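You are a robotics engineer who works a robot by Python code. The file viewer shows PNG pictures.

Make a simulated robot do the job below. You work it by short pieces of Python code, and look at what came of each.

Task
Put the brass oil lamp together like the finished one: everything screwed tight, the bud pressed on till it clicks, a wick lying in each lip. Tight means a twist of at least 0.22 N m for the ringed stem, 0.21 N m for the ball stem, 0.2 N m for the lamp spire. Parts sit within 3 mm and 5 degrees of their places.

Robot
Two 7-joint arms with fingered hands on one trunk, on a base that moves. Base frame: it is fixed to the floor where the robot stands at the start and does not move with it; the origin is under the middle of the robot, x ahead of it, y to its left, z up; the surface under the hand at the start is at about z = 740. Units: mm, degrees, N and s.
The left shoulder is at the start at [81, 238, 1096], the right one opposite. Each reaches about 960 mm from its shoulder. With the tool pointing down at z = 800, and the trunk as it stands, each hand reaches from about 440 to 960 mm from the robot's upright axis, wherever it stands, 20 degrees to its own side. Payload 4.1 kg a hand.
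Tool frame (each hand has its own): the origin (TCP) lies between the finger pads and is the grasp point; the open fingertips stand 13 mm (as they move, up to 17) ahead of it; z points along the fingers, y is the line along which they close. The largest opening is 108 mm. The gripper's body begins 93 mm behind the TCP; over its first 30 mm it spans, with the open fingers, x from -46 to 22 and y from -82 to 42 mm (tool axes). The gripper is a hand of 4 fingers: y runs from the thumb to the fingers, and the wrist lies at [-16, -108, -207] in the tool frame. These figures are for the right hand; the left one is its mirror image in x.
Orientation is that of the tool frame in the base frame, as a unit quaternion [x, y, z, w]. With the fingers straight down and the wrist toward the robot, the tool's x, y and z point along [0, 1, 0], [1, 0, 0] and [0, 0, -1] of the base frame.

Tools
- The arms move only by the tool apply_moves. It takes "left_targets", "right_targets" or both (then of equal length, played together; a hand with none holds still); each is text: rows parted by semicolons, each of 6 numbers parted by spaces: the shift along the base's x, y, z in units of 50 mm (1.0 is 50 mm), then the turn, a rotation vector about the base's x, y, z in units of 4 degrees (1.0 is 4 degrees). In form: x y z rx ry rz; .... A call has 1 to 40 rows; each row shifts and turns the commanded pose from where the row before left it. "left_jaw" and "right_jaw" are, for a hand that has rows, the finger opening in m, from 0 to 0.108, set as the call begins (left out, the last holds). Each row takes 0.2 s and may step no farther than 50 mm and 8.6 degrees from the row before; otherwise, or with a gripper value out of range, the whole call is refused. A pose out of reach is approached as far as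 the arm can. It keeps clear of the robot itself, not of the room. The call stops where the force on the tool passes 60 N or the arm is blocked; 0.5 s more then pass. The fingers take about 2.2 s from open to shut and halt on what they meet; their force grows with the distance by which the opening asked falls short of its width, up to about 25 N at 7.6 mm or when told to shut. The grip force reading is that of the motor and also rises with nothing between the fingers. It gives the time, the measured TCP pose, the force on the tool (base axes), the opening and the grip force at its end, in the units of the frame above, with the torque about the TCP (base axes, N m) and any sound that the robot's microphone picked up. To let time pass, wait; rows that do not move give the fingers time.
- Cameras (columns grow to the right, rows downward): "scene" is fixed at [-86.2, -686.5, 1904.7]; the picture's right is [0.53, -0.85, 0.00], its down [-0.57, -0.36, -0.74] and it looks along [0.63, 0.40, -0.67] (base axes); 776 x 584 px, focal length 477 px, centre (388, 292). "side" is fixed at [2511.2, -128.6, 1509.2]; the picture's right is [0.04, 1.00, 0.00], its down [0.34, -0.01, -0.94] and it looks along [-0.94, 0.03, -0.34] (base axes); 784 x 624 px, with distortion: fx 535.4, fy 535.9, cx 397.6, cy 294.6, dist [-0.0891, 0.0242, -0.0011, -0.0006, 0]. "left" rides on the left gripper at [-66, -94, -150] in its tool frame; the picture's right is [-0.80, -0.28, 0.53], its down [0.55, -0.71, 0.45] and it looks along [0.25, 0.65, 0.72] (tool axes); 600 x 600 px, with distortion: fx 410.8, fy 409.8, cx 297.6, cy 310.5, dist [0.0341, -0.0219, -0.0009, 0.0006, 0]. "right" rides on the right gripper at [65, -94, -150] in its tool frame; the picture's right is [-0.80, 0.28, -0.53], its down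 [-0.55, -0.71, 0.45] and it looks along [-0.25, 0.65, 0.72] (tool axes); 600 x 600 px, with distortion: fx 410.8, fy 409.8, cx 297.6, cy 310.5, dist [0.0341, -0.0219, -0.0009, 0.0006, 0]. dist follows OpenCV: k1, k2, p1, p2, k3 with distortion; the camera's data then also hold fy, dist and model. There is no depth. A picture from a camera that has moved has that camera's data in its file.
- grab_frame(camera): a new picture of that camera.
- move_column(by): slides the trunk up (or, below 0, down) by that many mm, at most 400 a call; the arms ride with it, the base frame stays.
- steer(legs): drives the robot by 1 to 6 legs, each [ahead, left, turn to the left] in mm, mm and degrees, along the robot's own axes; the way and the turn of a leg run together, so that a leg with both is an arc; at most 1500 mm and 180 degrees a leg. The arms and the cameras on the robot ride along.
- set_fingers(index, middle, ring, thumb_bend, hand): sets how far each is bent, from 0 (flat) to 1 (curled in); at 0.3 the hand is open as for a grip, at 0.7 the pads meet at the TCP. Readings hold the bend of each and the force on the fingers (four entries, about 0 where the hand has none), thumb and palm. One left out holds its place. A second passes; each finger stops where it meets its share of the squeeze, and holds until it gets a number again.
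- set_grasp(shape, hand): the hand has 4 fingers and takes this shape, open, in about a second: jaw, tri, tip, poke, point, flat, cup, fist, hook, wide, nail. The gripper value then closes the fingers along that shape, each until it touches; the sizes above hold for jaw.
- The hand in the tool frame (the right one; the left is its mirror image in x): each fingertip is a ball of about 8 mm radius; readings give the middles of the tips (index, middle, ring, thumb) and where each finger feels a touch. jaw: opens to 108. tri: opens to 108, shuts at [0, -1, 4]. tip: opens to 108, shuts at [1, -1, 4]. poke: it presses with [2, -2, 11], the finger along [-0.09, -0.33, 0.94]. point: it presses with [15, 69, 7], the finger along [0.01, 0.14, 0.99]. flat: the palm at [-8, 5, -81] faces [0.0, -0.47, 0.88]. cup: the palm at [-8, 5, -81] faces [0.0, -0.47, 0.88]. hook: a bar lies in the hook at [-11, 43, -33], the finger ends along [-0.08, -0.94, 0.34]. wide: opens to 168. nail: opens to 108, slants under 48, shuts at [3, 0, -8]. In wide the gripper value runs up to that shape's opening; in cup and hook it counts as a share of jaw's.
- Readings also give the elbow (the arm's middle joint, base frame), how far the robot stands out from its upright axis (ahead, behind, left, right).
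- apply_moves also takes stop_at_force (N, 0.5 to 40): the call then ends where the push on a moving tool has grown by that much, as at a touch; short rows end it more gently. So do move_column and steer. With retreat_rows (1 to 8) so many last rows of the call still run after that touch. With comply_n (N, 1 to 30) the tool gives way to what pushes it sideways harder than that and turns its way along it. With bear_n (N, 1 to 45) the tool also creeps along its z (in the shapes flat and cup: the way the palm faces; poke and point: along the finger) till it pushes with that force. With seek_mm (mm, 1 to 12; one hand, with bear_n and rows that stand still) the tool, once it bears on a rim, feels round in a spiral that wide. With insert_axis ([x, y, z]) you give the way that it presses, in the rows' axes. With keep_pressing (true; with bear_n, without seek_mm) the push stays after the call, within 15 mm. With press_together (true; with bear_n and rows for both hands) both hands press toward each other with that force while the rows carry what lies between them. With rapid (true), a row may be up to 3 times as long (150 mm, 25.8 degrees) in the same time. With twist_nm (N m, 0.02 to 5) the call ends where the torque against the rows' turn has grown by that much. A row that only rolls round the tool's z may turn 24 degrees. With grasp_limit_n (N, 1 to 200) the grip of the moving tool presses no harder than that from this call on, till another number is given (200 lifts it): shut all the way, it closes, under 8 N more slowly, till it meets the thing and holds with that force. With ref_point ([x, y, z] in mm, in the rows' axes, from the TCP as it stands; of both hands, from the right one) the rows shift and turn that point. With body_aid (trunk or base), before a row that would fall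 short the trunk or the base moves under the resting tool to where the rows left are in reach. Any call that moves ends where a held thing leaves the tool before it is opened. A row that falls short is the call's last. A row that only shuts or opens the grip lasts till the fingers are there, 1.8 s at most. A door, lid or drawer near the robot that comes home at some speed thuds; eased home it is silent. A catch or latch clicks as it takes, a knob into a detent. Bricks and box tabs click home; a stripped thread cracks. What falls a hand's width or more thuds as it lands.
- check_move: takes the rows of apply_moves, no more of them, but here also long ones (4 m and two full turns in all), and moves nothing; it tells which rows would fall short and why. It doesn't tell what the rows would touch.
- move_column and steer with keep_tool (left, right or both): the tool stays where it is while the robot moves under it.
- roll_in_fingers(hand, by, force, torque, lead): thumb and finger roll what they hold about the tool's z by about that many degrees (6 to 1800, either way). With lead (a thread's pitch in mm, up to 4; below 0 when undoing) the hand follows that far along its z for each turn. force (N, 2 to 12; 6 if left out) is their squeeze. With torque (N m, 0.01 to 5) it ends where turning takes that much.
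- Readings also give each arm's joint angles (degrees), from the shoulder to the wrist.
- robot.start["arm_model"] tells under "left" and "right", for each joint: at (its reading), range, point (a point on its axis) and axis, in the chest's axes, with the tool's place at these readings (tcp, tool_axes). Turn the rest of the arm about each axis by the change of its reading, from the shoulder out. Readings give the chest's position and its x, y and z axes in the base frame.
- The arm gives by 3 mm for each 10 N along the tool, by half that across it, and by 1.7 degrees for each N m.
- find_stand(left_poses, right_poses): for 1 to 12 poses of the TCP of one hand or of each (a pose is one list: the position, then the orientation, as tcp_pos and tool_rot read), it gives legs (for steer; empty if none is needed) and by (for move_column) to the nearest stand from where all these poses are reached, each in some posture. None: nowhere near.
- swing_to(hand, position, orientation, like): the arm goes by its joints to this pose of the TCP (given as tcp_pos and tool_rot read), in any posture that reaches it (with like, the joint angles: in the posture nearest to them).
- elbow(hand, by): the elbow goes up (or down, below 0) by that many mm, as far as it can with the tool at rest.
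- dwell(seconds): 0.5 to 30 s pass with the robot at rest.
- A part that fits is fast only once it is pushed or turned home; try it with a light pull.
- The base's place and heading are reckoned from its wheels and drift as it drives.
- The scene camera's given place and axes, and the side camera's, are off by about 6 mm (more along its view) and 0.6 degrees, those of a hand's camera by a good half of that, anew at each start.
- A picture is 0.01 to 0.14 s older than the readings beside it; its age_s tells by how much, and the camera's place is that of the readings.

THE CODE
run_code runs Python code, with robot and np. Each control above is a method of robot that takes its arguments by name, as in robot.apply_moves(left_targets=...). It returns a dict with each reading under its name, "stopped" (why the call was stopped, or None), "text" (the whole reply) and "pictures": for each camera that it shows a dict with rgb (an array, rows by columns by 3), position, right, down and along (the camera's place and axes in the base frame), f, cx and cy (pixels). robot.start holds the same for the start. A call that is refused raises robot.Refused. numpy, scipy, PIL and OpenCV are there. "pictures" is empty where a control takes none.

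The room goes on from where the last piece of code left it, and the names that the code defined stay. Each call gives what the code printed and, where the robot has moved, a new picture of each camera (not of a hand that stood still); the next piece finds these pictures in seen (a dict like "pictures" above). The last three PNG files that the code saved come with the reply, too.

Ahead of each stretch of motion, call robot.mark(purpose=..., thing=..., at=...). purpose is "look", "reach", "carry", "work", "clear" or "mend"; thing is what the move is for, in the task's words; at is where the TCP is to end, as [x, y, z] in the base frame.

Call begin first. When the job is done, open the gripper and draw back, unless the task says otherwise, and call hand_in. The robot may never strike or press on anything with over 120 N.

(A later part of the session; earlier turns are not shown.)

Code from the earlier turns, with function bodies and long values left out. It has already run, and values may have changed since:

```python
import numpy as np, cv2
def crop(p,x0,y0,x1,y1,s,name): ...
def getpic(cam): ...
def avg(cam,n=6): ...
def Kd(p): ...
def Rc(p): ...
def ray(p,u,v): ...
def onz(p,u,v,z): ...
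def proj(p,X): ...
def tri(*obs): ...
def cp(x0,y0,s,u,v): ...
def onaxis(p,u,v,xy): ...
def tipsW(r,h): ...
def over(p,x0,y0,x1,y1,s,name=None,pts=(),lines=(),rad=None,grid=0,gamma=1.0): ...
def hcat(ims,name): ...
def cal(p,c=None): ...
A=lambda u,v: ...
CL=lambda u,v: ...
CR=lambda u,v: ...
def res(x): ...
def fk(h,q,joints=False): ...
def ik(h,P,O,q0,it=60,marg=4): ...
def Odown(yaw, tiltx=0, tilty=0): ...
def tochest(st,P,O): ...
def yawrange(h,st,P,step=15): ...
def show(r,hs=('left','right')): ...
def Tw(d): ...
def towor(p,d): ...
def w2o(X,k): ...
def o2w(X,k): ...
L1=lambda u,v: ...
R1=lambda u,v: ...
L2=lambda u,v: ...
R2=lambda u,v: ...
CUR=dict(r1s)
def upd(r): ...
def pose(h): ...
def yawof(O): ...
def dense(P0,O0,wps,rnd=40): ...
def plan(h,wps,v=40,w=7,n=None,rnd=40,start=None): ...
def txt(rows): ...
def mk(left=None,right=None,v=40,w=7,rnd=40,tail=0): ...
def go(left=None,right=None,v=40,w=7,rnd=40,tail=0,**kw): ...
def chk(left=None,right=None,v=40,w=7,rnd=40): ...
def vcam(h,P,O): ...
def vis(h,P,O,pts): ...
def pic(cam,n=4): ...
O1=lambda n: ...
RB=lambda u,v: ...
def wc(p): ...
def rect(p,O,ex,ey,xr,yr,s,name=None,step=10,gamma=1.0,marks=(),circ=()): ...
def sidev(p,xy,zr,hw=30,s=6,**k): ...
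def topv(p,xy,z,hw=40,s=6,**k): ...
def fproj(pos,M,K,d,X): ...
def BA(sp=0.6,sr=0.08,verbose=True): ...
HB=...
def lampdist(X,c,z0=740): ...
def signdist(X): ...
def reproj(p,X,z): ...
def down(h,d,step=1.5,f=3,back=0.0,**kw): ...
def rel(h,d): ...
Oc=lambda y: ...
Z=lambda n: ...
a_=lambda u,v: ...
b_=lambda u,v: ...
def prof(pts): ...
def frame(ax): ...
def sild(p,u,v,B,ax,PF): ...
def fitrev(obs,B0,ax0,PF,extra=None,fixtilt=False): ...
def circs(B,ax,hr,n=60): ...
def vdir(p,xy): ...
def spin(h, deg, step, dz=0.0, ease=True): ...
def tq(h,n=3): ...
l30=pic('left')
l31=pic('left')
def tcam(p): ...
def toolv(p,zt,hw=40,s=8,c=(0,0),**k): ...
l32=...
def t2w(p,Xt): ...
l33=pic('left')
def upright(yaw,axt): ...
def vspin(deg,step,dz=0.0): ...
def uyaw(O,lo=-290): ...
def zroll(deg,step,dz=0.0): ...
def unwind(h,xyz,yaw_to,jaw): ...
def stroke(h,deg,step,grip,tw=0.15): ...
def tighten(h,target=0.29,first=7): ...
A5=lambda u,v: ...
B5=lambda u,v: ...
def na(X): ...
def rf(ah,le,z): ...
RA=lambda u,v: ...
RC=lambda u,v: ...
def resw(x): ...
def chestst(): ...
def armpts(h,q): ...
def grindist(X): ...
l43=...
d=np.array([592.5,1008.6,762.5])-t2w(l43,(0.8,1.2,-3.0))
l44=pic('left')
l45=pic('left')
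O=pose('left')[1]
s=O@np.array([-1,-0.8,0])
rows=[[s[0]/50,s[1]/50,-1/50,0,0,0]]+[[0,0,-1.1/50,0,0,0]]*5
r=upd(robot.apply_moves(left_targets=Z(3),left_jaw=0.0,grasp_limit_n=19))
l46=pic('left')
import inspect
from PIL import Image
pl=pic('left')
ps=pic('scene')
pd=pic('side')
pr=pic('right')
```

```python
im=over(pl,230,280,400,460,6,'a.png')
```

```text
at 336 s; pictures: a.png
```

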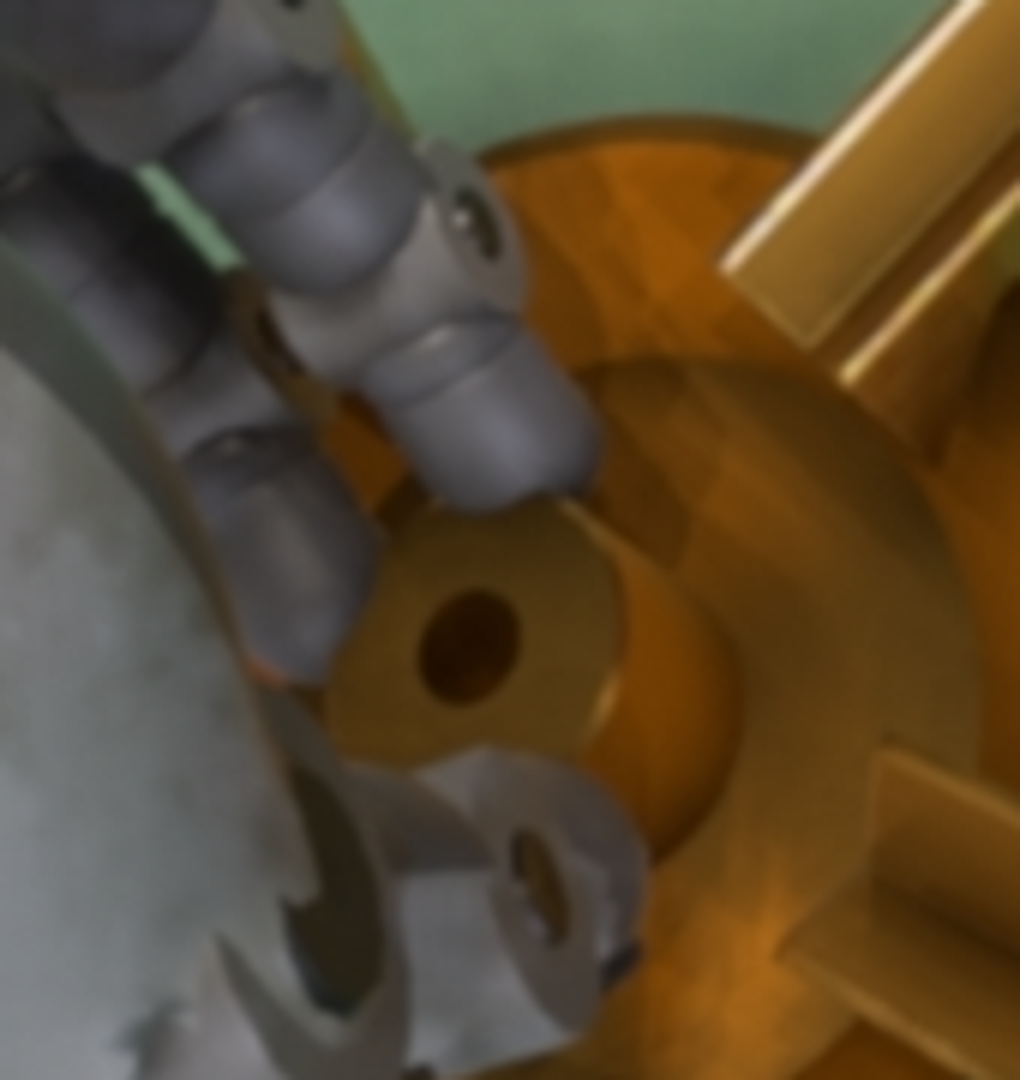

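```python
import re
names=sorted([k for k in globals() if re.fullmatch(r'[lr]\d+',k) and isinstance(globals()[k],dict) and 'tips' in globals()[k]],key=lambda s:(s[0],int(s[1:])))
for k in names:
    p=globals()[k]; print(k,np.round(p['tcp'][0]),round(yawof(p['tcp'][1])),p['tips'].tolist())
a=over(pl,180,200,400,480,4,grid=20,gamma=0.7); b=over(pr,200,200,420,480,4,grid=20,gamma=0.7); hcat([a,b],'a.png')
```

```text
l2 [604. 343. 932.] 92 [[-8.9, 45.1, 3.7], [10.3, 44.6, 4.1], [27.2, -7.7, -59.2], [5.0, -45.6, 3.0]]
l3 [634. 528. 794.] 90 [[-8.9, 45.1, 3.7], [10.3, 44.6, 4.1], [27.2, -7.7, -59.2], [5.0, -45.6, 3.0]]
l4 [586. 599. 778.] 110 [[-8.9, 45.1, 3.7], [10.3, 44.6, 4.1], [27.2, -7.7, -59.2], [5.0, -45.6, 3.0]]
l5 [588. 600. 753.] 110 [[-8.9, 45.1, 3.8], [10.3, 44.6, 4.1], [27.2, -7.7, -59.2], [5.0, -45.6, 3.0]]
l6 [585. 600. 754.] 110 [[-10.0, 28.9, 3.4], [10.2, 31.2, 5.2], [27.3, -6.4, -70.2], [3.3, -32.5, 2.5]]
l7 [587. 596. 772.] 110 [[-9.4, 19.5, 4.3], [9.3, 19.1, 4.4], [26.5, -9.2, -60.3], [1.5, -19.9, 2.5]]
l8 [586. 588. 753.] 114 [[-9.8, 41.1, 3.9], [10.9, 43.2, 3.8], [26.5, -9.2, -60.3], [5.5, -42.7, 3.2]]
l9 [589. 592. 754.] 114 [[-10.3, 26.1, 3.6], [8.8, 27.9, 4.5], [27.0, -6.8, -67.9], [3.6, -35.1, 3.7]]
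l10 [590. 589. 771.] 114 [[-10.3, 26.1, 3.6], [8.8, 27.9, 4.5], [27.7, -3.9, -71.1], [3.6, -35.1, 3.7]]
l11 [672. 364. 890.] 76 [[-10.1, 17.2, 4.7], [9.3, 17.9, 3.3], [26.5, -7.3, -60.1], [0.5, -21.2, 2.5]]
l12 [645. 353. 778.] 18 [[0.2, 35.7, -4.8], [9.6, -4.2, -51.3], [26.5, -7.3, -60.1], [3.1, -35.8, -4.5]]
l13 [645. 351. 746.] 18 [[0.2, 35.7, -4.8], [9.6, -4.2, -51.3], [26.5, -7.3, -60.1], [3.1, -35.8, -4.5]]
l14 [646. 350. 743.] 18 [[-0.1, 29.8, -6.5], [10.5, -3.9, -62.1], [27.1, -5.2, -70.1], [1.8, -33.1, -7.3]]
l15 [645. 353. 759.] 18 [[-0.2, 30.9, -6.3], [10.5, -2.1, -62.6], [27.1, -4.2, -71.3], [2.6, -33.0, -7.4]]
l16 [645. 353. 759.] 18 [[-0.2, 30.9, -6.3], [10.5, -2.1, -62.6], [27.1, -4.2, -71.3], [2.6, -33.0, -7.4]]
l17 [ 832. -439.  835.] -30 [[-0.2, 30.9, -6.3], [10.5, -2.1, -62.6], [27.1, -4.2, -71.3], [1.1, -31.3, -8.2]]
l18 [ 816. -472.  808.] -30 [[-3.2, 15.6, -10.0], [10.5, -2.1, -62.6], [27.1, -4.2, -71.3], [0.1, -28.0, -8.7]]
l19 [ 816. -472.  808.] -30 [[-0.2, 37.2, -2.5], [9.7, -4.6, -50.8], [26.7, -7.0, -60.0], [3.3, -37.6, -3.3]]
l20 [ 807. -265.  815.] -60 [[-0.6, 38.2, -2.2], [9.7, -4.6, -50.8], [26.7, -7.0, -60.0], [3.3, -37.6, -3.3]]
l21 [ 806. -265.  816.] -60 [[-0.6, 38.2, -2.2], [9.7, -4.6, -50.8], [26.7, -7.0, -60.0], [3.3, -37.6, -3.3]]
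l22 [ 806. -265.  816.] -60 [[-0.6, 38.2, -2.2], [9.7, -4.6, -50.8], [26.7, -7.0, -60.0], [3.3, -37.6, -3.3]]
l23 [ 807. -265.  816.] -60 [[-0.6, 38.2, -2.2], [9.7, -4.6, -50.8], [26.7, -7.0, -60.0], [3.3, -37.6, -3.3]]
l24 [ 807. -265.  816.] -60 [[-0.6, 38.2, -2.2], [9.7, -4.6, -50.8], [26.7, -7.0, -60.0], [3.3, -37.6, -3.3]]
l26 [ 807. -265.  815.] -60 [[-0.6, 38.2, -2.2], [9.7, -4.6, -50.8], [26.7, -7.0, -60.0], [3.3, -37.6, -3.3]]
l27 [ 807. -265.  816.] -60 [[-0.6, 38.2, -2.2], [9.7, -4.6, -50.8], [26.7, -7.0, -60.0], [3.3, -37.6, -3.3]]
l28 [ 807. -265.  815.] -60 [[-0.6, 38.2, -2.2], [9.7, -4.6, -50.8], [26.7, -7.0, -60.0], [3.3, -37.6, -3.3]]
l29 [760. 394. 785.] 35 [[-9.1, 24.8, 3.4], [8.3, 27.0, 3.9], [26.7, -8.9, -59.0], [1.9, -25.0, 3.7]]
l30 [762. 392. 757.] 35 [[-8.4, 13.5, 4.1], [10.1, 18.2, 3.9], [27.8, -3.6, -70.9], [-0.2, -17.5, 2.4]]
l31 [761. 394. 778.] 35 [[-8.4, 13.5, 4.1], [8.5, 17.1, 3.6], [27.8, -3.6, -70.9], [-0.2, -17.5, 2.4]]
l32 [ 828. -378.  923.] -30 [[-8.4, 13.5, 4.1], [10.0, 17.9, 3.2], [27.8, -3.6, -70.9], [-0.2, -17.5, 2.4]]
l33 [ 817. -473.  885.] -30 [[-9.9, 12.5, 2.7], [10.5, 17.3, 3.0], [27.8, -3.6, -70.9], [-0.2, -17.5, 2.4]]
l34 [ 799. -241.  895.] -60 [[-8.9, 28.1, 4.0], [9.5, 27.6, 4.0], [26.5, -7.5, -60.2], [2.3, -28.0, 3.3]]
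l35 [ 799. -242.  895.] -60 [[-8.9, 28.1, 4.0], [9.5, 27.6, 4.0], [26.5, -7.5, -60.2], [2.3, -28.0, 3.3]]
l36 [ 799. -241.  895.] -60 [[-8.9, 28.1, 4.0], [9.5, 27.6, 4.0], [26.5, -7.5, -60.2], [2.3, -28.0, 3.3]]
l37 [ 800. -242.  895.] -60 [[-8.9, 28.1, 4.0], [9.5, 27.6, 4.0], [26.5, -7.5, -60.2], [2.3, -28.0, 3.3]]
l38 [ 800. -242.  895.] -60 [[-8.9, 28.1, 4.0], [9.5, 27.6, 4.0], [26.5, -7.5, -60.2], [2.3, -28.0, 3.3]]
l39 [ 800. -242.  895.] -60 [[-8.9, 28.1, 4.0], [9.5, 27.6, 4.0], [26.5, -7.5, -60.2], [2.3, -28.0, 3.3]]
l40 [ 799. -242.  895.] -60 [[-8.9, 28.1, 4.0], [9.5, 27.6, 4.0], [26.5, -7.5, -60.2], [2.3, -28.0, 3.3]]
l41 [ 647.   99. 1125.] -5 [[-8.9, 28.1, 4.0], [9.5, 27.6, 4.0], [26.5, -7.5, -60.2], [2.3, -28.0, 3.3]]
l42 [ 259. 1028. 1125.] -5 [[-8.9, 28.1, 4.0], [9.5, 27.6, 4.0], [26.5, -7.5, -60.2], [2.3, -28.0, 3.3]]
l43 [ 591. 1007.  790.] -30 [[-9.3, 24.5, 4.9], [8.9, 24.2, 3.2], [26.5, -7.5, -60.2], [2.5, -24.7, 3.0]]
l44 [ 591. 1010.  766.] -30 [[-10.7, 16.4, 3.6], [10.1, 14.9, 4.0], [27.4, -8.0, -64.0], [0.2, -18.1, 2.8]]
l45 [ 591. 1011.  787.] -30 [[-10.7, 16.4, 3.6], [8.7, 14.1, 4.2], [26.9, -4.6, -70.8], [0.2, -18.1, 2.8]]
l46 [ 587. 1009.  765.] -30 [[-10.1, 15.9, 4.0], [10.0, 12.5, 2.9], [26.6, -5.0, -70.4], [0.1, -17.6, 2.5]]
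r2 [ 830. -475.  911.] -25 [[0.4, 40.2, 4.0], [-10.4, -3.6, -51.1], [-26.8, -7.1, -59.1], [-4.0, -40.4, 3.1]]
r3 [1107. -624.  873.] -25 [[0.4, 40.2, 4.0], [-10.4, -3.6, -51.1], [-26.8, -7.1, -59.1], [-4.0, -40.4, 3.1]]
r4 [1108. -623.  817.] -25 [[0.4, 40.2, 4.0], [-10.4, -3.6, -51.1], [-26.8, -7.1, -59.1], [-4.0, -40.4, 3.1]]
r5 [1110. -623.  820.] -25 [[0.4, 40.2, 4.0], [-10.2, -2.6, -50.3], [-26.8, -7.1, -59.1], [-4.0, -40.4, 3.1]]
r6 [1109. -623.  822.] -25 [[0.0, 16.0, 4.5], [-9.8, -3.6, -56.0], [-26.9, -7.1, -63.6], [-1.2, -21.9, 2.6]]
r7 [1108. -622.  840.] -25 [[0.3, 16.4, 5.5], [-9.5, -3.0, -64.5], [-28.4, -5.5, -71.2], [-1.2, -21.9, 2.6]]
r11 [1107. -621.  901.] -25 [[-0.4, 15.8, 5.4], [-9.5, -3.0, -64.5], [-28.4, -5.5, -71.2], [-1.2, -21.9, 2.6]]
r17 [ 991. -600.  946.] 0 [[2.1, 15.7, 4.2], [-9.5, -3.0, -64.5], [-28.4, -5.5, -71.2], [-1.2, -21.9, 2.6]]
r19 [ 991. -599.  947.] 0 [[-0.3, 15.6, 4.3], [-9.5, -3.0, -64.5], [-28.4, -5.5, -71.2], [-1.2, -21.9, 2.6]]
r20 [ 822. -471.  884.] -10 [[0.7, 15.9, 5.1], [-9.5, -3.0, -64.5], [-28.4, -5.5, -71.2], [-1.2, -21.9, 2.6]]
r21 [ 821. -472.  868.] -10 [[0.0, 15.2, 4.5], [-9.5, -3.0, -64.5], [-28.4, -5.5, -71.2], [-1.2, -23.1, 3.5]]
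r25 [ 818. -471.  867.] 4 [[-0.1, 29.6, 4.6], [-9.6, -3.9, -50.3], [-27.2, -6.5, -61.1], [-2.9, -29.7, 3.0]]
r28 [ 818. -471.  925.] 156 [[-0.4, 29.7, 5.2], [-10.4, -3.7, -51.0], [-27.2, -7.4, -59.9], [-2.3, -31.6, 2.5]]
r29 [ 945. -640.  869.] -45 [[9.0, 32.3, 3.9], [-10.3, 32.6, 4.4], [-26.0, -8.3, -58.7], [-3.4, -33.8, 3.4]]
r30 [ 945. -637.  792.] -45 [[8.8, 16.8, 4.3], [-8.5, 16.7, 4.5], [-27.3, -5.0, -71.3], [-1.0, -21.9, 2.7]]
r31 [ 946. -639.  814.] -45 [[10.0, 15.6, 3.1], [-8.5, 16.7, 4.5], [-27.3, -5.0, -71.3], [-0.8, -21.3, 1.6]]
r32 [ 964. -634.  951.] -10 [[10.0, 15.6, 3.1], [-10.8, 17.2, 3.7], [-27.3, -5.0, -71.3], [-2.2, -20.8, 2.8]]
r33 [ 964. -634.  952.] -10 [[10.0, 15.6, 3.1], [-8.6, 16.7, 3.9], [-27.3, -5.0, -71.3], [-0.5, -20.7, 2.1]]
r35 [ 820. -470.  943.] 18 [[10.0, 15.6, 3.1], [-8.6, 16.7, 3.9], [-27.3, -5.0, -71.3], [-0.5, -20.7, 2.1]]
r36 [ 817. -468.  928.] 18 [[9.8, 14.8, 4.2], [-9.0, 16.2, 4.3], [-27.3, -5.0, -71.3], [-0.5, -20.7, 2.1]]
r41 [ 860. -452. 1125.] -21 [[9.4, 31.3, 3.9], [-9.0, 31.1, 4.0], [-27.3, -7.9, -60.1], [-3.1, -32.1, 3.1]]
r42 [ 472.  476. 1126.] -21 [[9.4, 31.3, 3.9], [-9.0, 31.1, 4.0], [-27.3, -7.9, -60.1], [-3.1, -32.1, 3.1]]
at 336 s; pictures: a.png
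```

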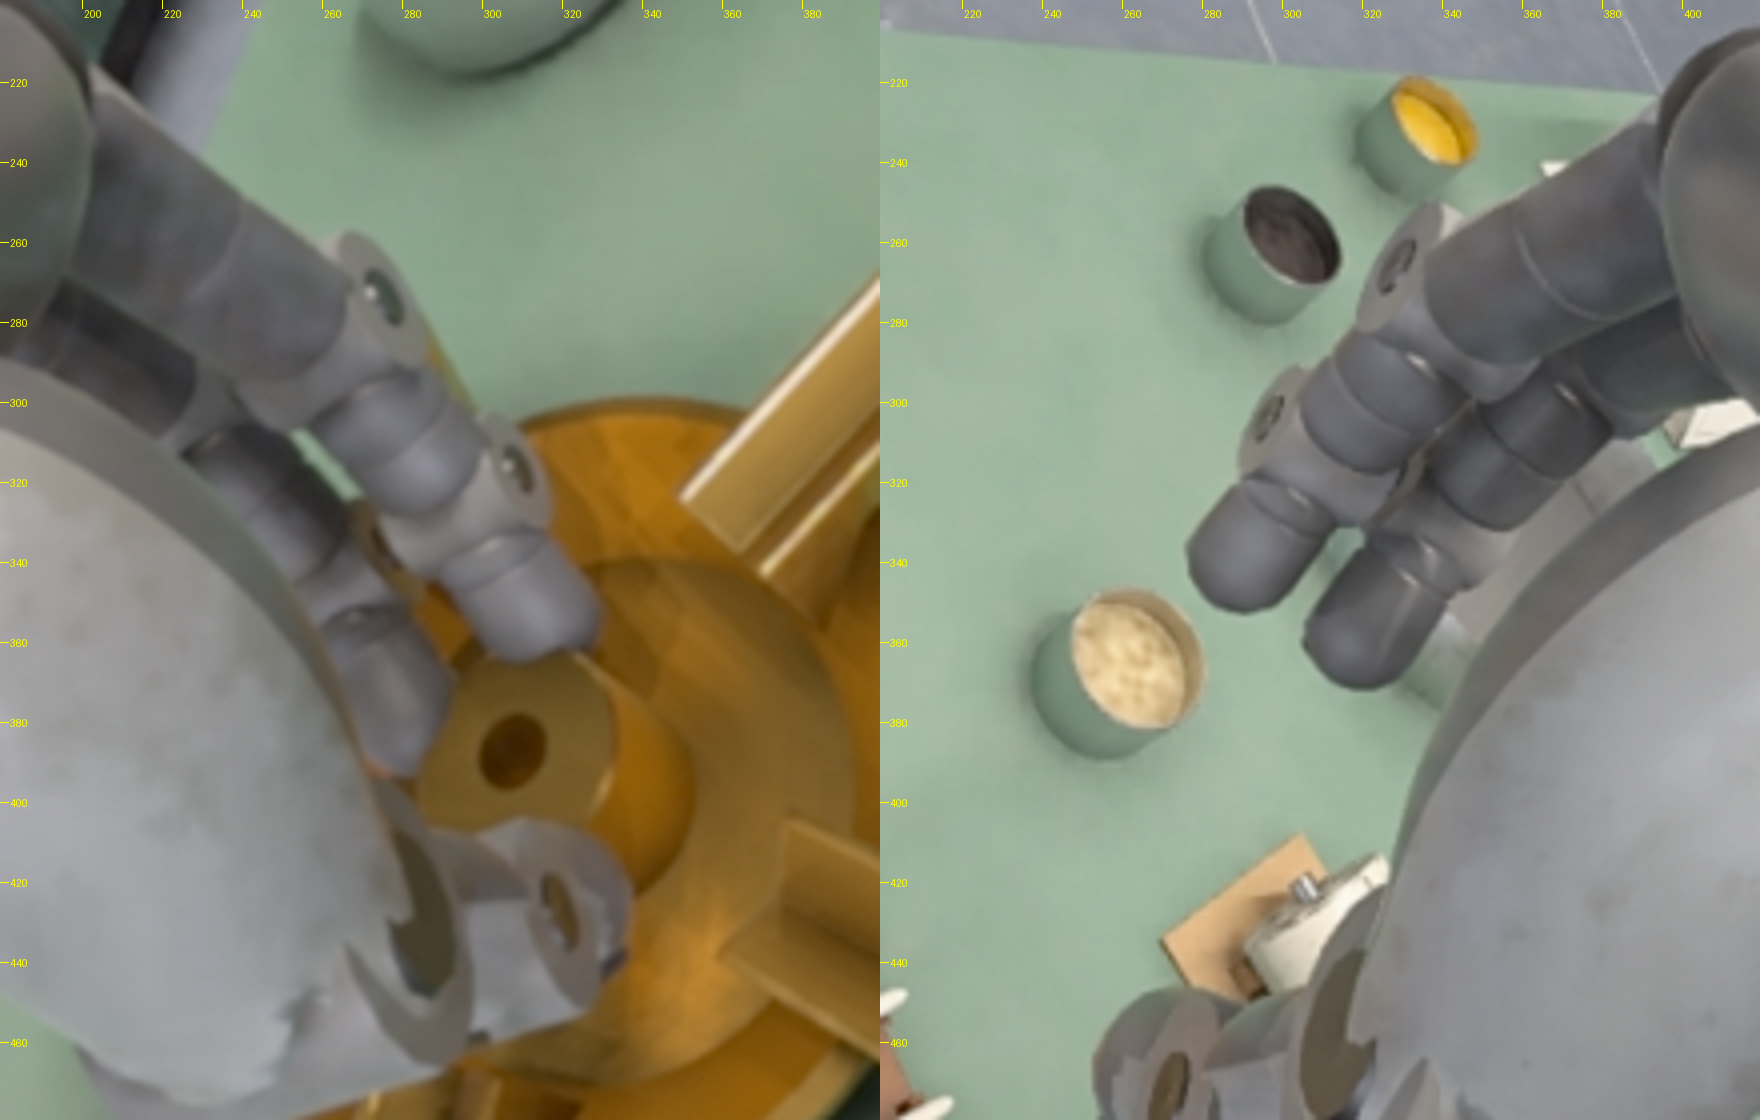

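```python
def onx(p,u,v,x):
    o,r=ray(tcam(p),u,v); return o+r*(x-o[0])/r[0]
for xs in (8,9.5,11):
    print('L',onx(pl,275,274,-10-xs),onx(pl,308.5,317,-10-xs),'tip',pl['tips'][0],'thumb screw',onx(pl,319.5,427.5,-xs))
    print('R',onx(pr,329,266,9.4+xs),onx(pr,297,303,9.4+xs),'tip',pr['tips'][0],'thumb',onx(pr,272,471,-3+xs))
ims=[]
for p in (l30,l31,l32,l33,l44,l45,l46):
    q=tcam(p); ims.append(over(q,260,330,360,430,4,pts=[p['tips'][i] for i in (0,1,3)],rad=8,gamma=0.7,grid=20))
hcat(ims[:4],'a.png'); hcat(ims[4:],'b.png')
```

```text
L [-18.   41.3 -28.7] [-18.   26.8  -7.3] tip [-10.1  15.9   4. ] thumb screw [ -8.  -28.6 -15.5]
R [ 17.4  51.3 -30.1] [17.4 42.2 -6.6] tip [ 9.4 31.3  3.9] thumb [  5.  -39.6 -12.8]
L [-19.5  37.  -32.6] [-19.5  22.9 -11.9] tip [-10.1  15.9   4. ] thumb screw [ -9.5 -30.3 -19.1]
R [ 18.9  46.9 -33.8] [ 18.9  38.1 -11. ] tip [ 9.4 31.3  3.9] thumb [  6.5 -40.9 -16.2]
L [-21.   32.6 -36.5] [-21.   19.  -16.4] tip [-10.1  15.9   4. ] thumb screw [-11.  -32.1 -22.7]
R [ 20.4  42.5 -37.5] [ 20.4  33.9 -15.4] tip [ 9.4 31.3  3.9] thumb [  8.  -42.2 -19.5]
at 336 s; pictures: a.png, b.png
```

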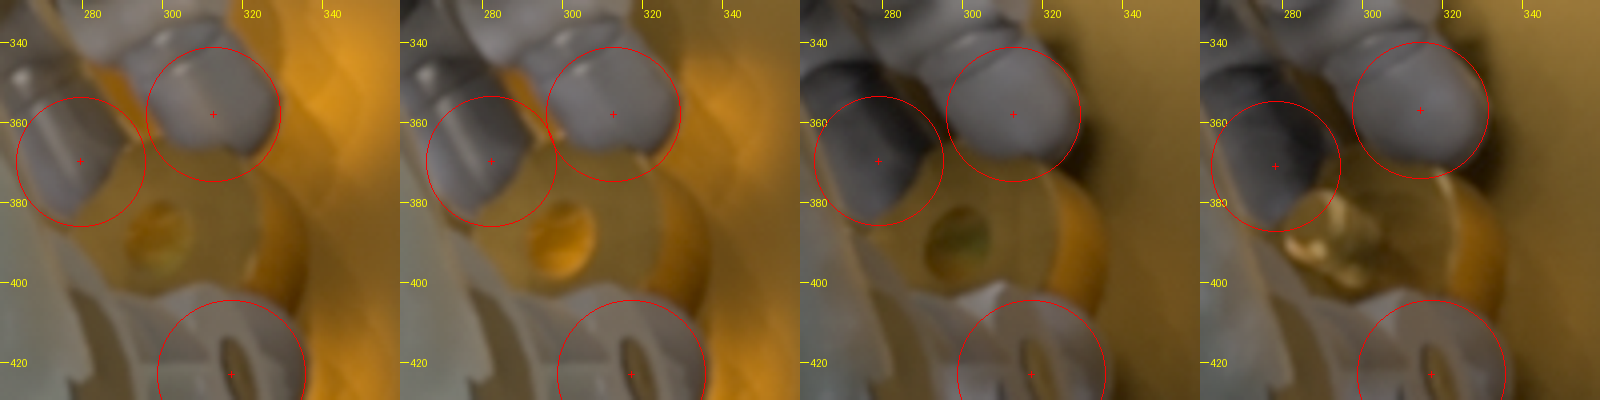

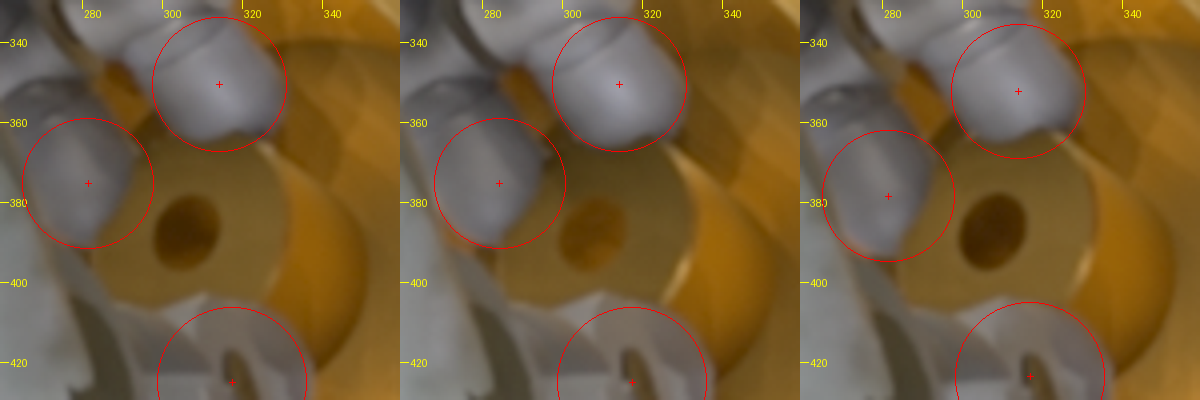

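```python
robot.mark(purpose='carry',thing='bowl',at=[587,1009,790])
rows=np.array([[0,0,d/50,0,0,0] for d in (2,4,6,7,6)])
r=upd(robot.apply_moves(left_targets=txt(rows))); show(r,['left'])
l47=pic('left'); 
ims=[over(tcam(p),260,330,360,430,6,pts=[p['tips'][i] for i in (0,1,3)],rad=8,gamma=0.7,grid=20) for p in (l46,l47)]
hcat(ims,'a.png')
print(r['left_contact_force'],r['left_torque'],r['left_fingertips'],r.get('left_touch'))
```

```text
t 337.3 stopped: None | base [-116.7, 556.2, 21.6] chest [-110.9, 557.9, 1091.4]
left tcp [589.4, 1010.1, 792.5] yaw -30.0 z [0.004, 0.0, -1.0] F [-0.5, 0.9, -3.1] T [0.02, 0.0, -0.02] gap 18.3 grip 18.8 tri
   ff [10.1, 7.2, 0.0, 0.0, 16.3, 0.0] tips [[-8.9, 16.6, 3.9], [9.4, 13.4, 3.5], [25.9, -4.7, -71.1], [0.1, -17.6, 2.5]] q [63.2, 33.8, -45.6, 63.3, 76.4, -61.7, -20.6] elb [155.8, 1052.4, 987.9]
   extra {'left_touch': [[-8.2, 11.0, 5.1], [6.7, 8.8, 3.1], None, [-1.5, -13.3, 2.3]], "left joints allow a turn about the tool's z of": [20.0, -130.0]}
[-0.5, 0.9, -3.1] [0.02, 0.0, -0.02] [[-8.9, 16.6, 3.9], [9.4, 13.4, 3.5], [25.9, -4.7, -71.1], [0.1, -17.6, 2.5]] [[-8.2, 11.0, 5.1], [6.7, 8.8, 3.1], None, [-1.5, -13.3, 2.3]]
at 337 s; pictures: scene, left, side, a.png
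```

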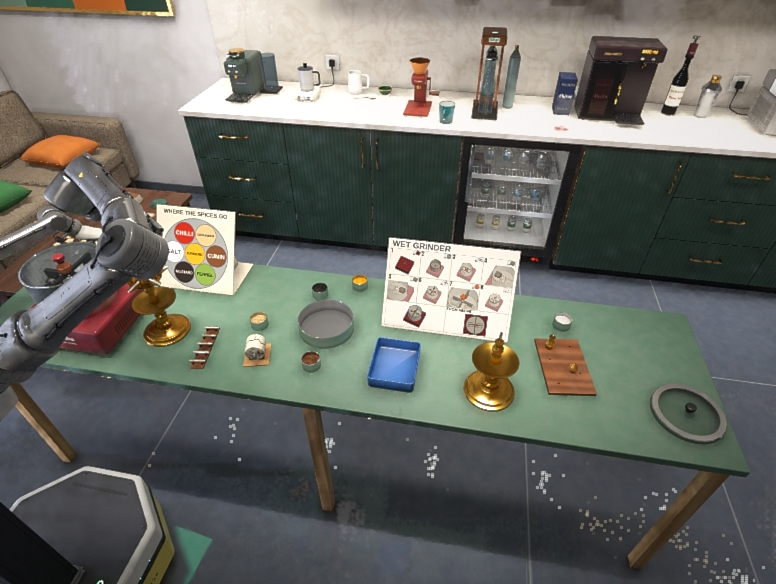

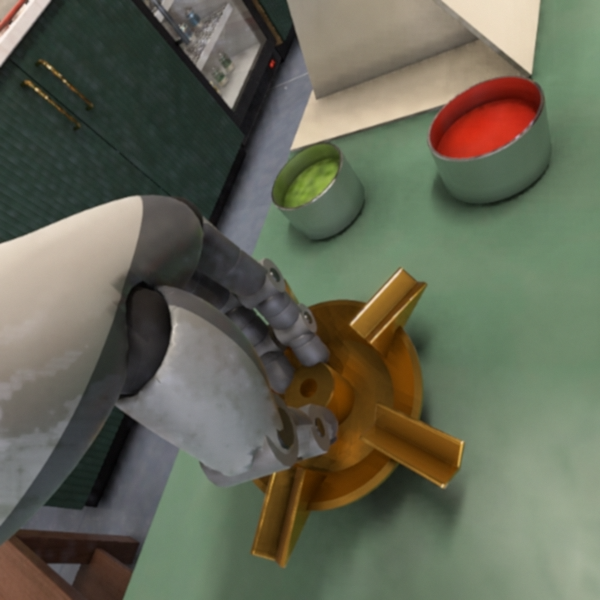

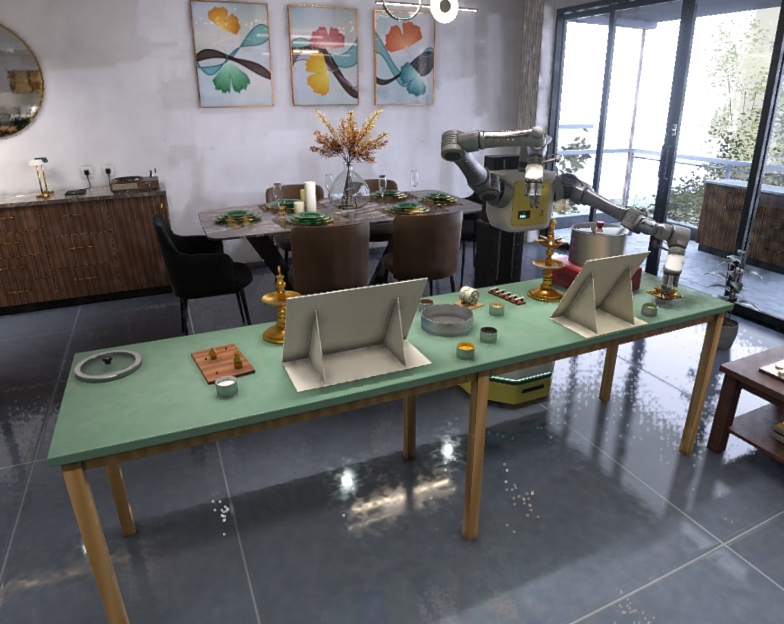

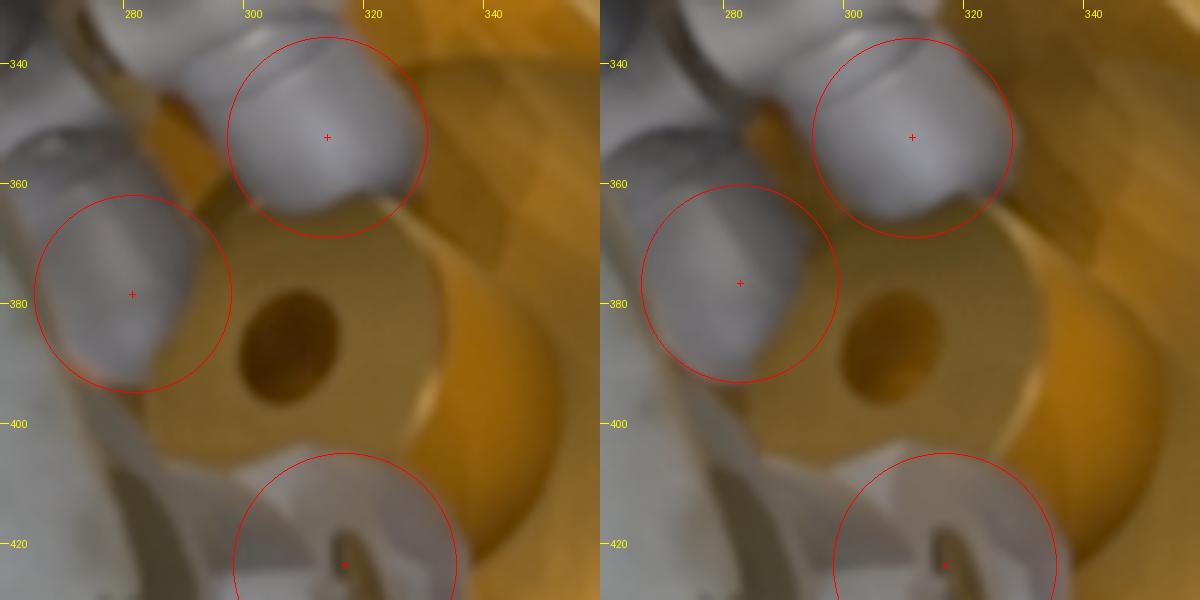

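```python
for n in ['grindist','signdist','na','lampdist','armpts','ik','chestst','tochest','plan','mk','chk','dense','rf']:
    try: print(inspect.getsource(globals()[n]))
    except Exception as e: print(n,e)
print(np.array(HB).shape)
```

```text
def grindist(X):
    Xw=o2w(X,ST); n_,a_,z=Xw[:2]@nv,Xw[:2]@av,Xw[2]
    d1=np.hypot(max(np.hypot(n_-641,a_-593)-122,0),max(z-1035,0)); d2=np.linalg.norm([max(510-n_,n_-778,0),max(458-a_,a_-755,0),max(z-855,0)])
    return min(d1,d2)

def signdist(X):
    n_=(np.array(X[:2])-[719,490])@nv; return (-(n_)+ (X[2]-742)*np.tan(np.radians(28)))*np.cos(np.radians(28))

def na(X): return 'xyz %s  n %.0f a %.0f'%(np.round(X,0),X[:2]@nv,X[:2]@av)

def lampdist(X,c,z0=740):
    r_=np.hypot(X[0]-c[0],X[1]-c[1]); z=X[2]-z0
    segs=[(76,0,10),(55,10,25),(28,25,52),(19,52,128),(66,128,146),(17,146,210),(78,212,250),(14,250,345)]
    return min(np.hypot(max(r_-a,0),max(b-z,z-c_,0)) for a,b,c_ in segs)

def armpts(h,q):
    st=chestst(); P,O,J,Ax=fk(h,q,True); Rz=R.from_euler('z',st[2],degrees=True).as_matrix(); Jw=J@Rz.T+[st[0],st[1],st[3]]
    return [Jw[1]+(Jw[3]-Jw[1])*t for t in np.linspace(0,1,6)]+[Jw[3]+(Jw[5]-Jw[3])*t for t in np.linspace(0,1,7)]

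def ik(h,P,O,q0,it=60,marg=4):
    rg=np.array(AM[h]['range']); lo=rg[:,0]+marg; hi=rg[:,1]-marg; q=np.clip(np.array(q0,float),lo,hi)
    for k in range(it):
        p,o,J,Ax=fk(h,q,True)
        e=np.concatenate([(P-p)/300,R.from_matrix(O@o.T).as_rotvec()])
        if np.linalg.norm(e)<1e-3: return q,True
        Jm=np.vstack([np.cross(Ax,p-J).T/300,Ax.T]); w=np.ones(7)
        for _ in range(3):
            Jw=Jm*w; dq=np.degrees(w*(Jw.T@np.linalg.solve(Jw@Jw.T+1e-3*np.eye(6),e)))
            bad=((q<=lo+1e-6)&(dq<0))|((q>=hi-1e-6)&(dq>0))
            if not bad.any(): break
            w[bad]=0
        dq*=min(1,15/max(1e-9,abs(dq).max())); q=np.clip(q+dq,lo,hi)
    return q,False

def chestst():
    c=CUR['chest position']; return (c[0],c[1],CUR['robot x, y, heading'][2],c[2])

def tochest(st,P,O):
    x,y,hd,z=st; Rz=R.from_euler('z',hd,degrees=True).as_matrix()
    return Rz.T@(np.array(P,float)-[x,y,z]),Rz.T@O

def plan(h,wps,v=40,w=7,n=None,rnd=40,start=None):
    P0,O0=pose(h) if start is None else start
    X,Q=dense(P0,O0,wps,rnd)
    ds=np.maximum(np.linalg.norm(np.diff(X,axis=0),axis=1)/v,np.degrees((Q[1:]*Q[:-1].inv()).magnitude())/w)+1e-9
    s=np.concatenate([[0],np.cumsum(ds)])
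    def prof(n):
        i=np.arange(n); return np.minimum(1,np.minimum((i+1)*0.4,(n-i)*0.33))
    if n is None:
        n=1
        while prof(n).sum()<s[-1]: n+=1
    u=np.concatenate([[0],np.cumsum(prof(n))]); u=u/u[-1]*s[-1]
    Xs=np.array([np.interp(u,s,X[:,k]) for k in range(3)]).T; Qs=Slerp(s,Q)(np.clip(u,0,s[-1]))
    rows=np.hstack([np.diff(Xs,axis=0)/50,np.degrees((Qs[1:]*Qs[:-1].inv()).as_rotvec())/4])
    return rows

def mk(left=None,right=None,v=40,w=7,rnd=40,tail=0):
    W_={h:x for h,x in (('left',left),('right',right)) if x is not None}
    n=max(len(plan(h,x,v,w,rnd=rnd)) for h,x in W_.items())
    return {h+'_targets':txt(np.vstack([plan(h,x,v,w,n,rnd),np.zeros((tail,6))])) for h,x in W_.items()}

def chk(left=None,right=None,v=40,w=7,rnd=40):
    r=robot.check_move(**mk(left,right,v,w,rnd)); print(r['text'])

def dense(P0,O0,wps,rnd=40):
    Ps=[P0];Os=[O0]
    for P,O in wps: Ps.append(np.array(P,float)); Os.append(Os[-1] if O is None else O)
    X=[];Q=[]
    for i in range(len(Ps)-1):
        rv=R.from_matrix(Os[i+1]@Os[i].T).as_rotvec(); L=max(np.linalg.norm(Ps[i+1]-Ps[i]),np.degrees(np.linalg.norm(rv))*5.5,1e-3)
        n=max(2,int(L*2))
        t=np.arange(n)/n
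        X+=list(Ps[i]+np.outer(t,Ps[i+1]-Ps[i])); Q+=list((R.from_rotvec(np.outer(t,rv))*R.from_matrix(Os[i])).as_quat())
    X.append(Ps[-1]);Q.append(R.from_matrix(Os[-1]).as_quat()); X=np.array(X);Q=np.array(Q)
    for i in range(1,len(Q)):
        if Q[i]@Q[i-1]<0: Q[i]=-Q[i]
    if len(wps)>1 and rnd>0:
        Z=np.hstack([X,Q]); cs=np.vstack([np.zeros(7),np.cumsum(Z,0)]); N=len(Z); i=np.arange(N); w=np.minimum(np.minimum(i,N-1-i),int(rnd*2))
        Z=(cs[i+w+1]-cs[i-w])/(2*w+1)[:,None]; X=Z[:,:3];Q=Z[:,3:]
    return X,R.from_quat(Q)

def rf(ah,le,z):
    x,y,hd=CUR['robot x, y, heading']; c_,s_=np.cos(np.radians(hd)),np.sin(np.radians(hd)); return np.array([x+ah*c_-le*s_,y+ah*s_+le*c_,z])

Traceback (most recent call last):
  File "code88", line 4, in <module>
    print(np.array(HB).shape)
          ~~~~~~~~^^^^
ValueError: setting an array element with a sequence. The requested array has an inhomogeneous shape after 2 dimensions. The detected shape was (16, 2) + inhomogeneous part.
at 337 s; pictures: none, as the robot has not moved
```

```python
wps=[((580,1020,880),Odown(-29)),((450,1085,1020),Odown(-20)),((330,1060,1130),Odown(-12)),(rf(520,300,1150),Odown(-10))]
def sweep(h,wps,rnd=40,bowl=False,fns=None):
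    P0,O0=pose(h); X,Q=dense(P0,O0,wps,rnd); q=np.array(CUR[h+'_joint angles']); 
    for i in np.linspace(0,len(X)-1,12).astype(int):
        O=Q[i].as_matrix(); Pc,Oc=tochest(chestst(),X[i],O); q,ok=ik(h,Pc,Oc,q)
        s=np.array([1,1,1]) if h=='left' else np.array([-1,1,1])
        out=[]
        for nm,fn in fns.items():
            dh=min(fn(X[i]+O@(np.array(c)*s))-rr for c,rr in HB); da=min(fn(p)-50 for p in armpts(h,q))
            db=min(fn(X[i]+O@np.array([72*np.cos(a),72*np.sin(a),14]))-12 for a in np.linspace(0,6.28,16)) if bowl else 0
            out.append('%s hand %.0f arm %.0f bowl %.0f'%(nm,dh,da,db))
        print(np.round(X[i]),'%.0f'%yawof(O),ok,np.round(q),out)
print(HB[:2])
sweep('left',wps,bowl=True,fns={'gr':grindist})
chk(left=wps,v=30)
```

```text
[((-9, 45, 4), 8), ((10, 45, 4), 8)]
[ 589. 1010.  792.] -30 True [ 64.  33. -46.  60.  77. -62. -22.] ['gr hand 69 arm 100 bowl 62']
[ 584. 1016.  840.] -29 True [ 66.  36. -45.  64.  78. -65. -19.] ['gr hand 85 arm 109 bowl 59']
[ 571. 1024.  884.] -28 True [ 67.  39. -43.  69.  79. -69. -15.] ['gr hand 86 arm 123 bowl 52']
[ 543. 1039.  920.] -26 True [ 66.  45. -42.  77.  79. -72. -10.] ['gr hand 93 arm 148 bowl 54']
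[ 511. 1054.  954.] -24 True [ 65.  50. -39.  84.  80. -74.  -5.] ['gr hand 112 arm 176 bowl 77']
[ 480. 1070.  988.] -22 True [ 65.  55. -37.  89.  82. -77.  -1.] ['gr hand 140 arm 206 bowl 92']
[ 447. 1080. 1022.] -20 True [ 65.  60. -34.  95.  85. -79.   3.] ['gr hand 153 arm 234 bowl 91']
[ 412. 1077. 1055.] -17 True [ 65.  65. -32. 101.  87. -82.   8.] ['gr hand 144 arm 257 bowl 80']
[ 377. 1070. 1087.] -15 True [ 65.  69. -29. 107.  90. -84.  14.] ['gr hand 138 arm 281 bowl 79']
[ 340. 1061. 1118.] -13 True [ 65.  74. -26. 112.  93. -86.  19.] ['gr hand 142 arm 307 bowl 91']
[ 300. 1046. 1138.] -11 True [ 65.  79. -22. 118.  97. -87.  25.] ['gr hand 144 arm 325 bowl 101']
[ 256. 1027. 1150.] -10 True [ 63.  85. -18. 125. 102. -87.  29.] ['gr hand 146 arm 325 bowl 109']
every row is in reach
left fingertips at the last pose, as now bent (base frame): [[269.0, 1014.0, 1144.0], [271.0, 1033.0, 1145.0], [255.0, 1053.0, 1219.0], [238.0, 1029.0, 1146.0]]
at 337 s; pictures: scene, side
```

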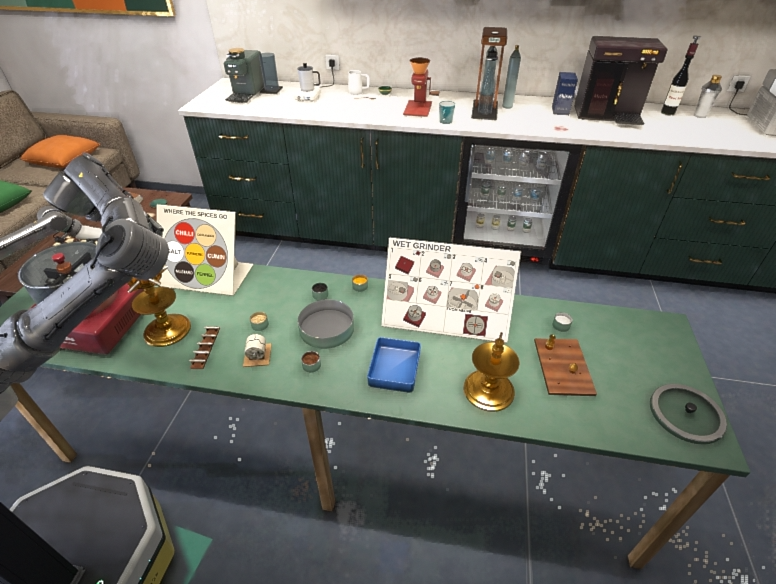

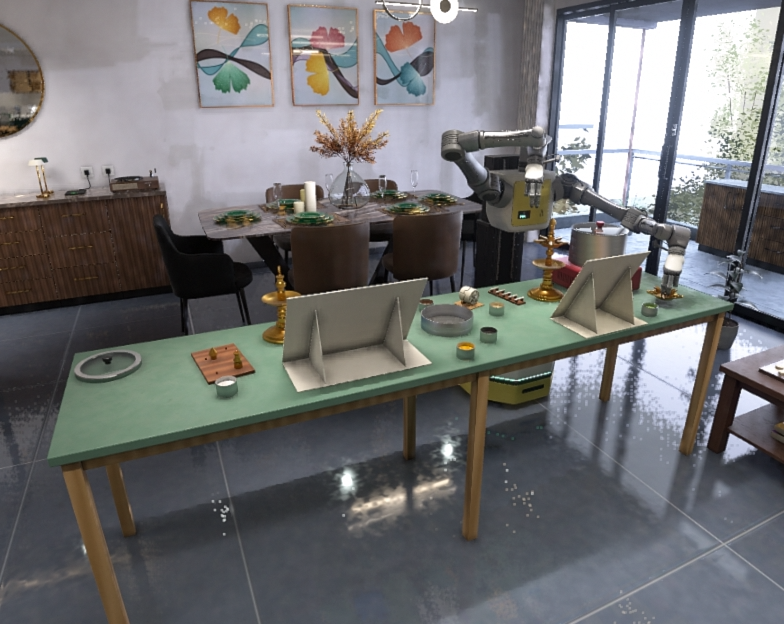

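```python
robot.mark(purpose='carry',thing='bowl',at=[float(x) for x in rf(520,300,1150)])
r=go(left=wps,v=30)
l48=pic('left')
ims=[over(tcam(p),260,330,360,430,6,pts=[p['tips'][i] for i in (0,1,3)],rad=8,gamma=0.7,grid=20) for p in (l47,l48)]
hcat(ims,'a.png')
```

```text
t 342.5 stopped: None | base [-116.7, 556.2, 21.6] chest [-111.7, 559.6, 1094.9]
left tcp [254.7, 1027.0, 1148.7] yaw -10.0 z [-0.005, -0.007, -1.0] F [0.5, -0.2, -2.3] T [0.0, -0.03, -0.02] gap 17.7 grip 19.2 tri
   ff [9.7, 7.0, 0.1, 0.0, 15.4, 0.0] tips [[-10.3, 15.9, 3.5], [10.1, 12.3, 2.8], [25.9, -4.7, -71.1], [1.1, -18.1, 3.4]] q [62.2, 85.7, -17.0, 125.9, 102.9, -85.9, 30.0] elb [-113.1, 1188.6, 1170.8]
   extra {'left_touch': [[-8.9, 11.1, 4.0], [6.8, 8.6, 2.6], None, [-1.0, -13.3, 3.2]], "left joints allow a turn about the tool's z of": [180.0, -170.0]}
at 343 s; pictures: scene, left, side, a.png
```

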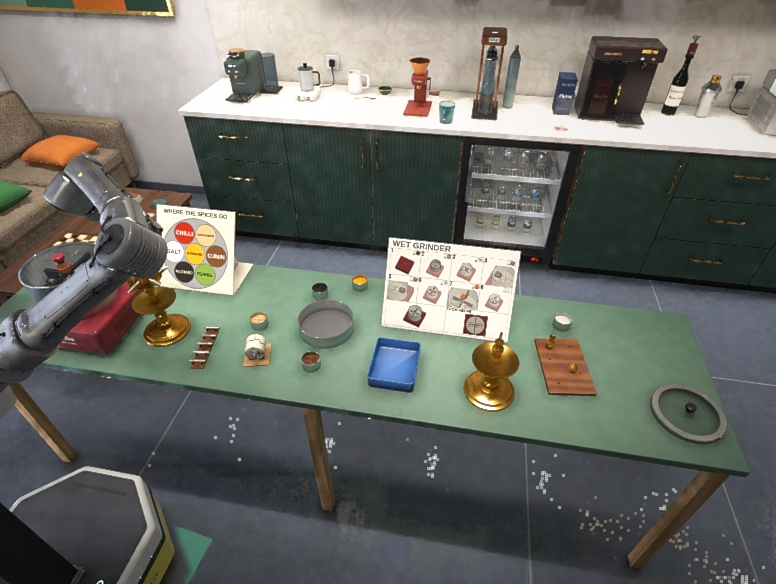

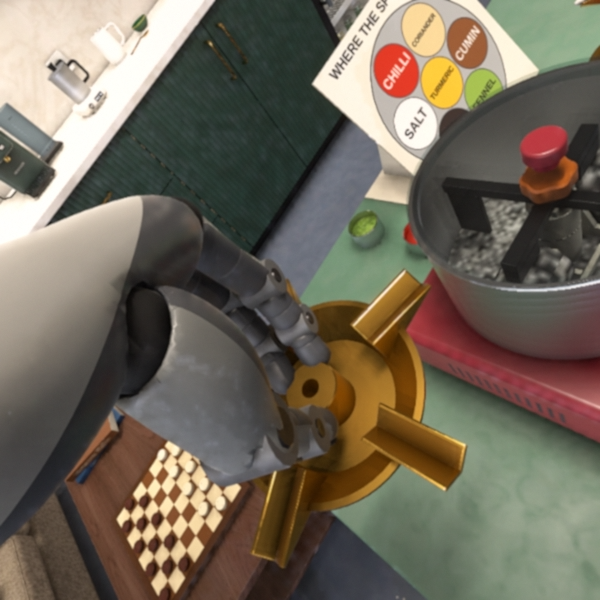

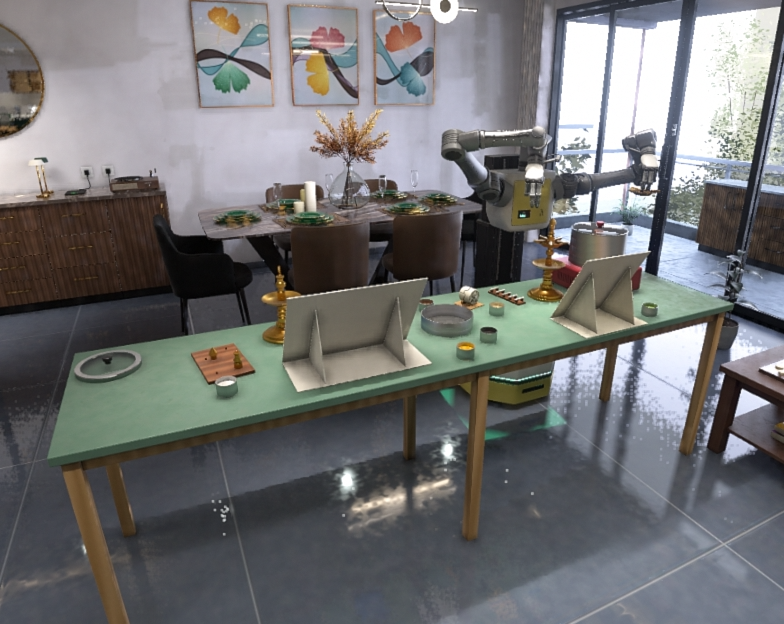

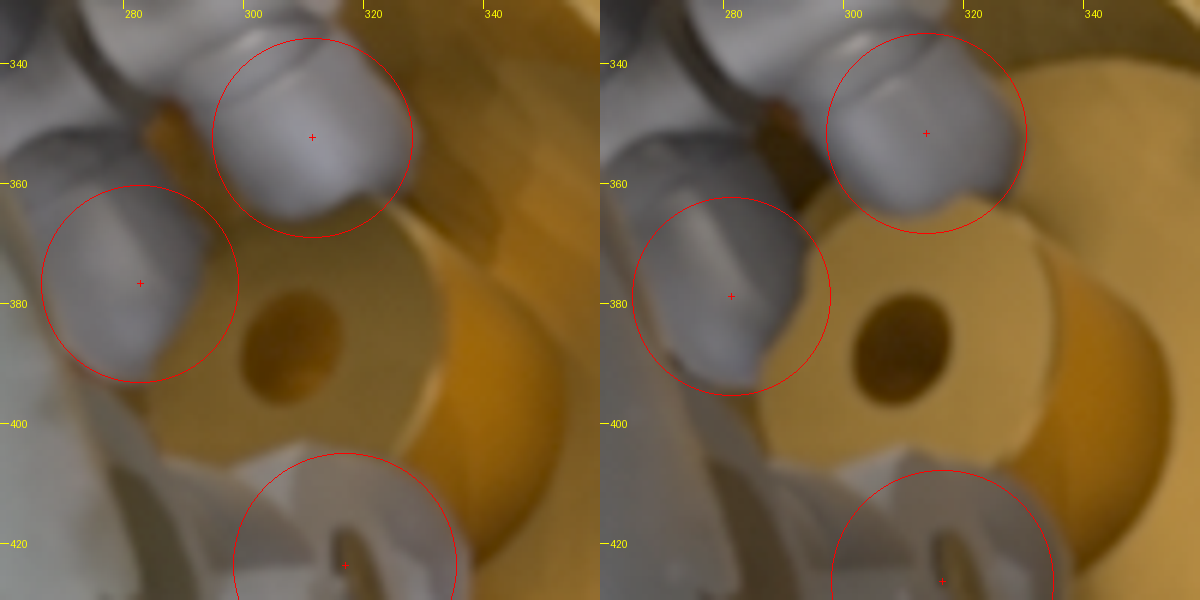

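```python
ims=[over(p,240,255,480,575,3.2,gamma=0.75,grid=20) for p in (l47,l48)]
hcat(ims,'a.png')
def gray(p):
    a=np.asarray(p['rgb']).astype('float32'); return a
def brass(p):
    a=np.asarray(p['rgb']).astype('float32')+8; return cv2.GaussianBlur(((a[...,0]-a[...,1])/(a[...,0]+a[...,1])+0.5*(a[...,0]-a[...,2])/(a[...,0]+a[...,2])).astype('float32'),(0,0),0.8)
Image.fromarray(np.clip(np.hstack([brass(p)[255:575,240:480] for p in (l46,l47,l48)])*300+60,0,255).astype('uint8')).resize((1440,640)).save('b.png')
```

```text
at 343 s; pictures: a.png, b.png
```

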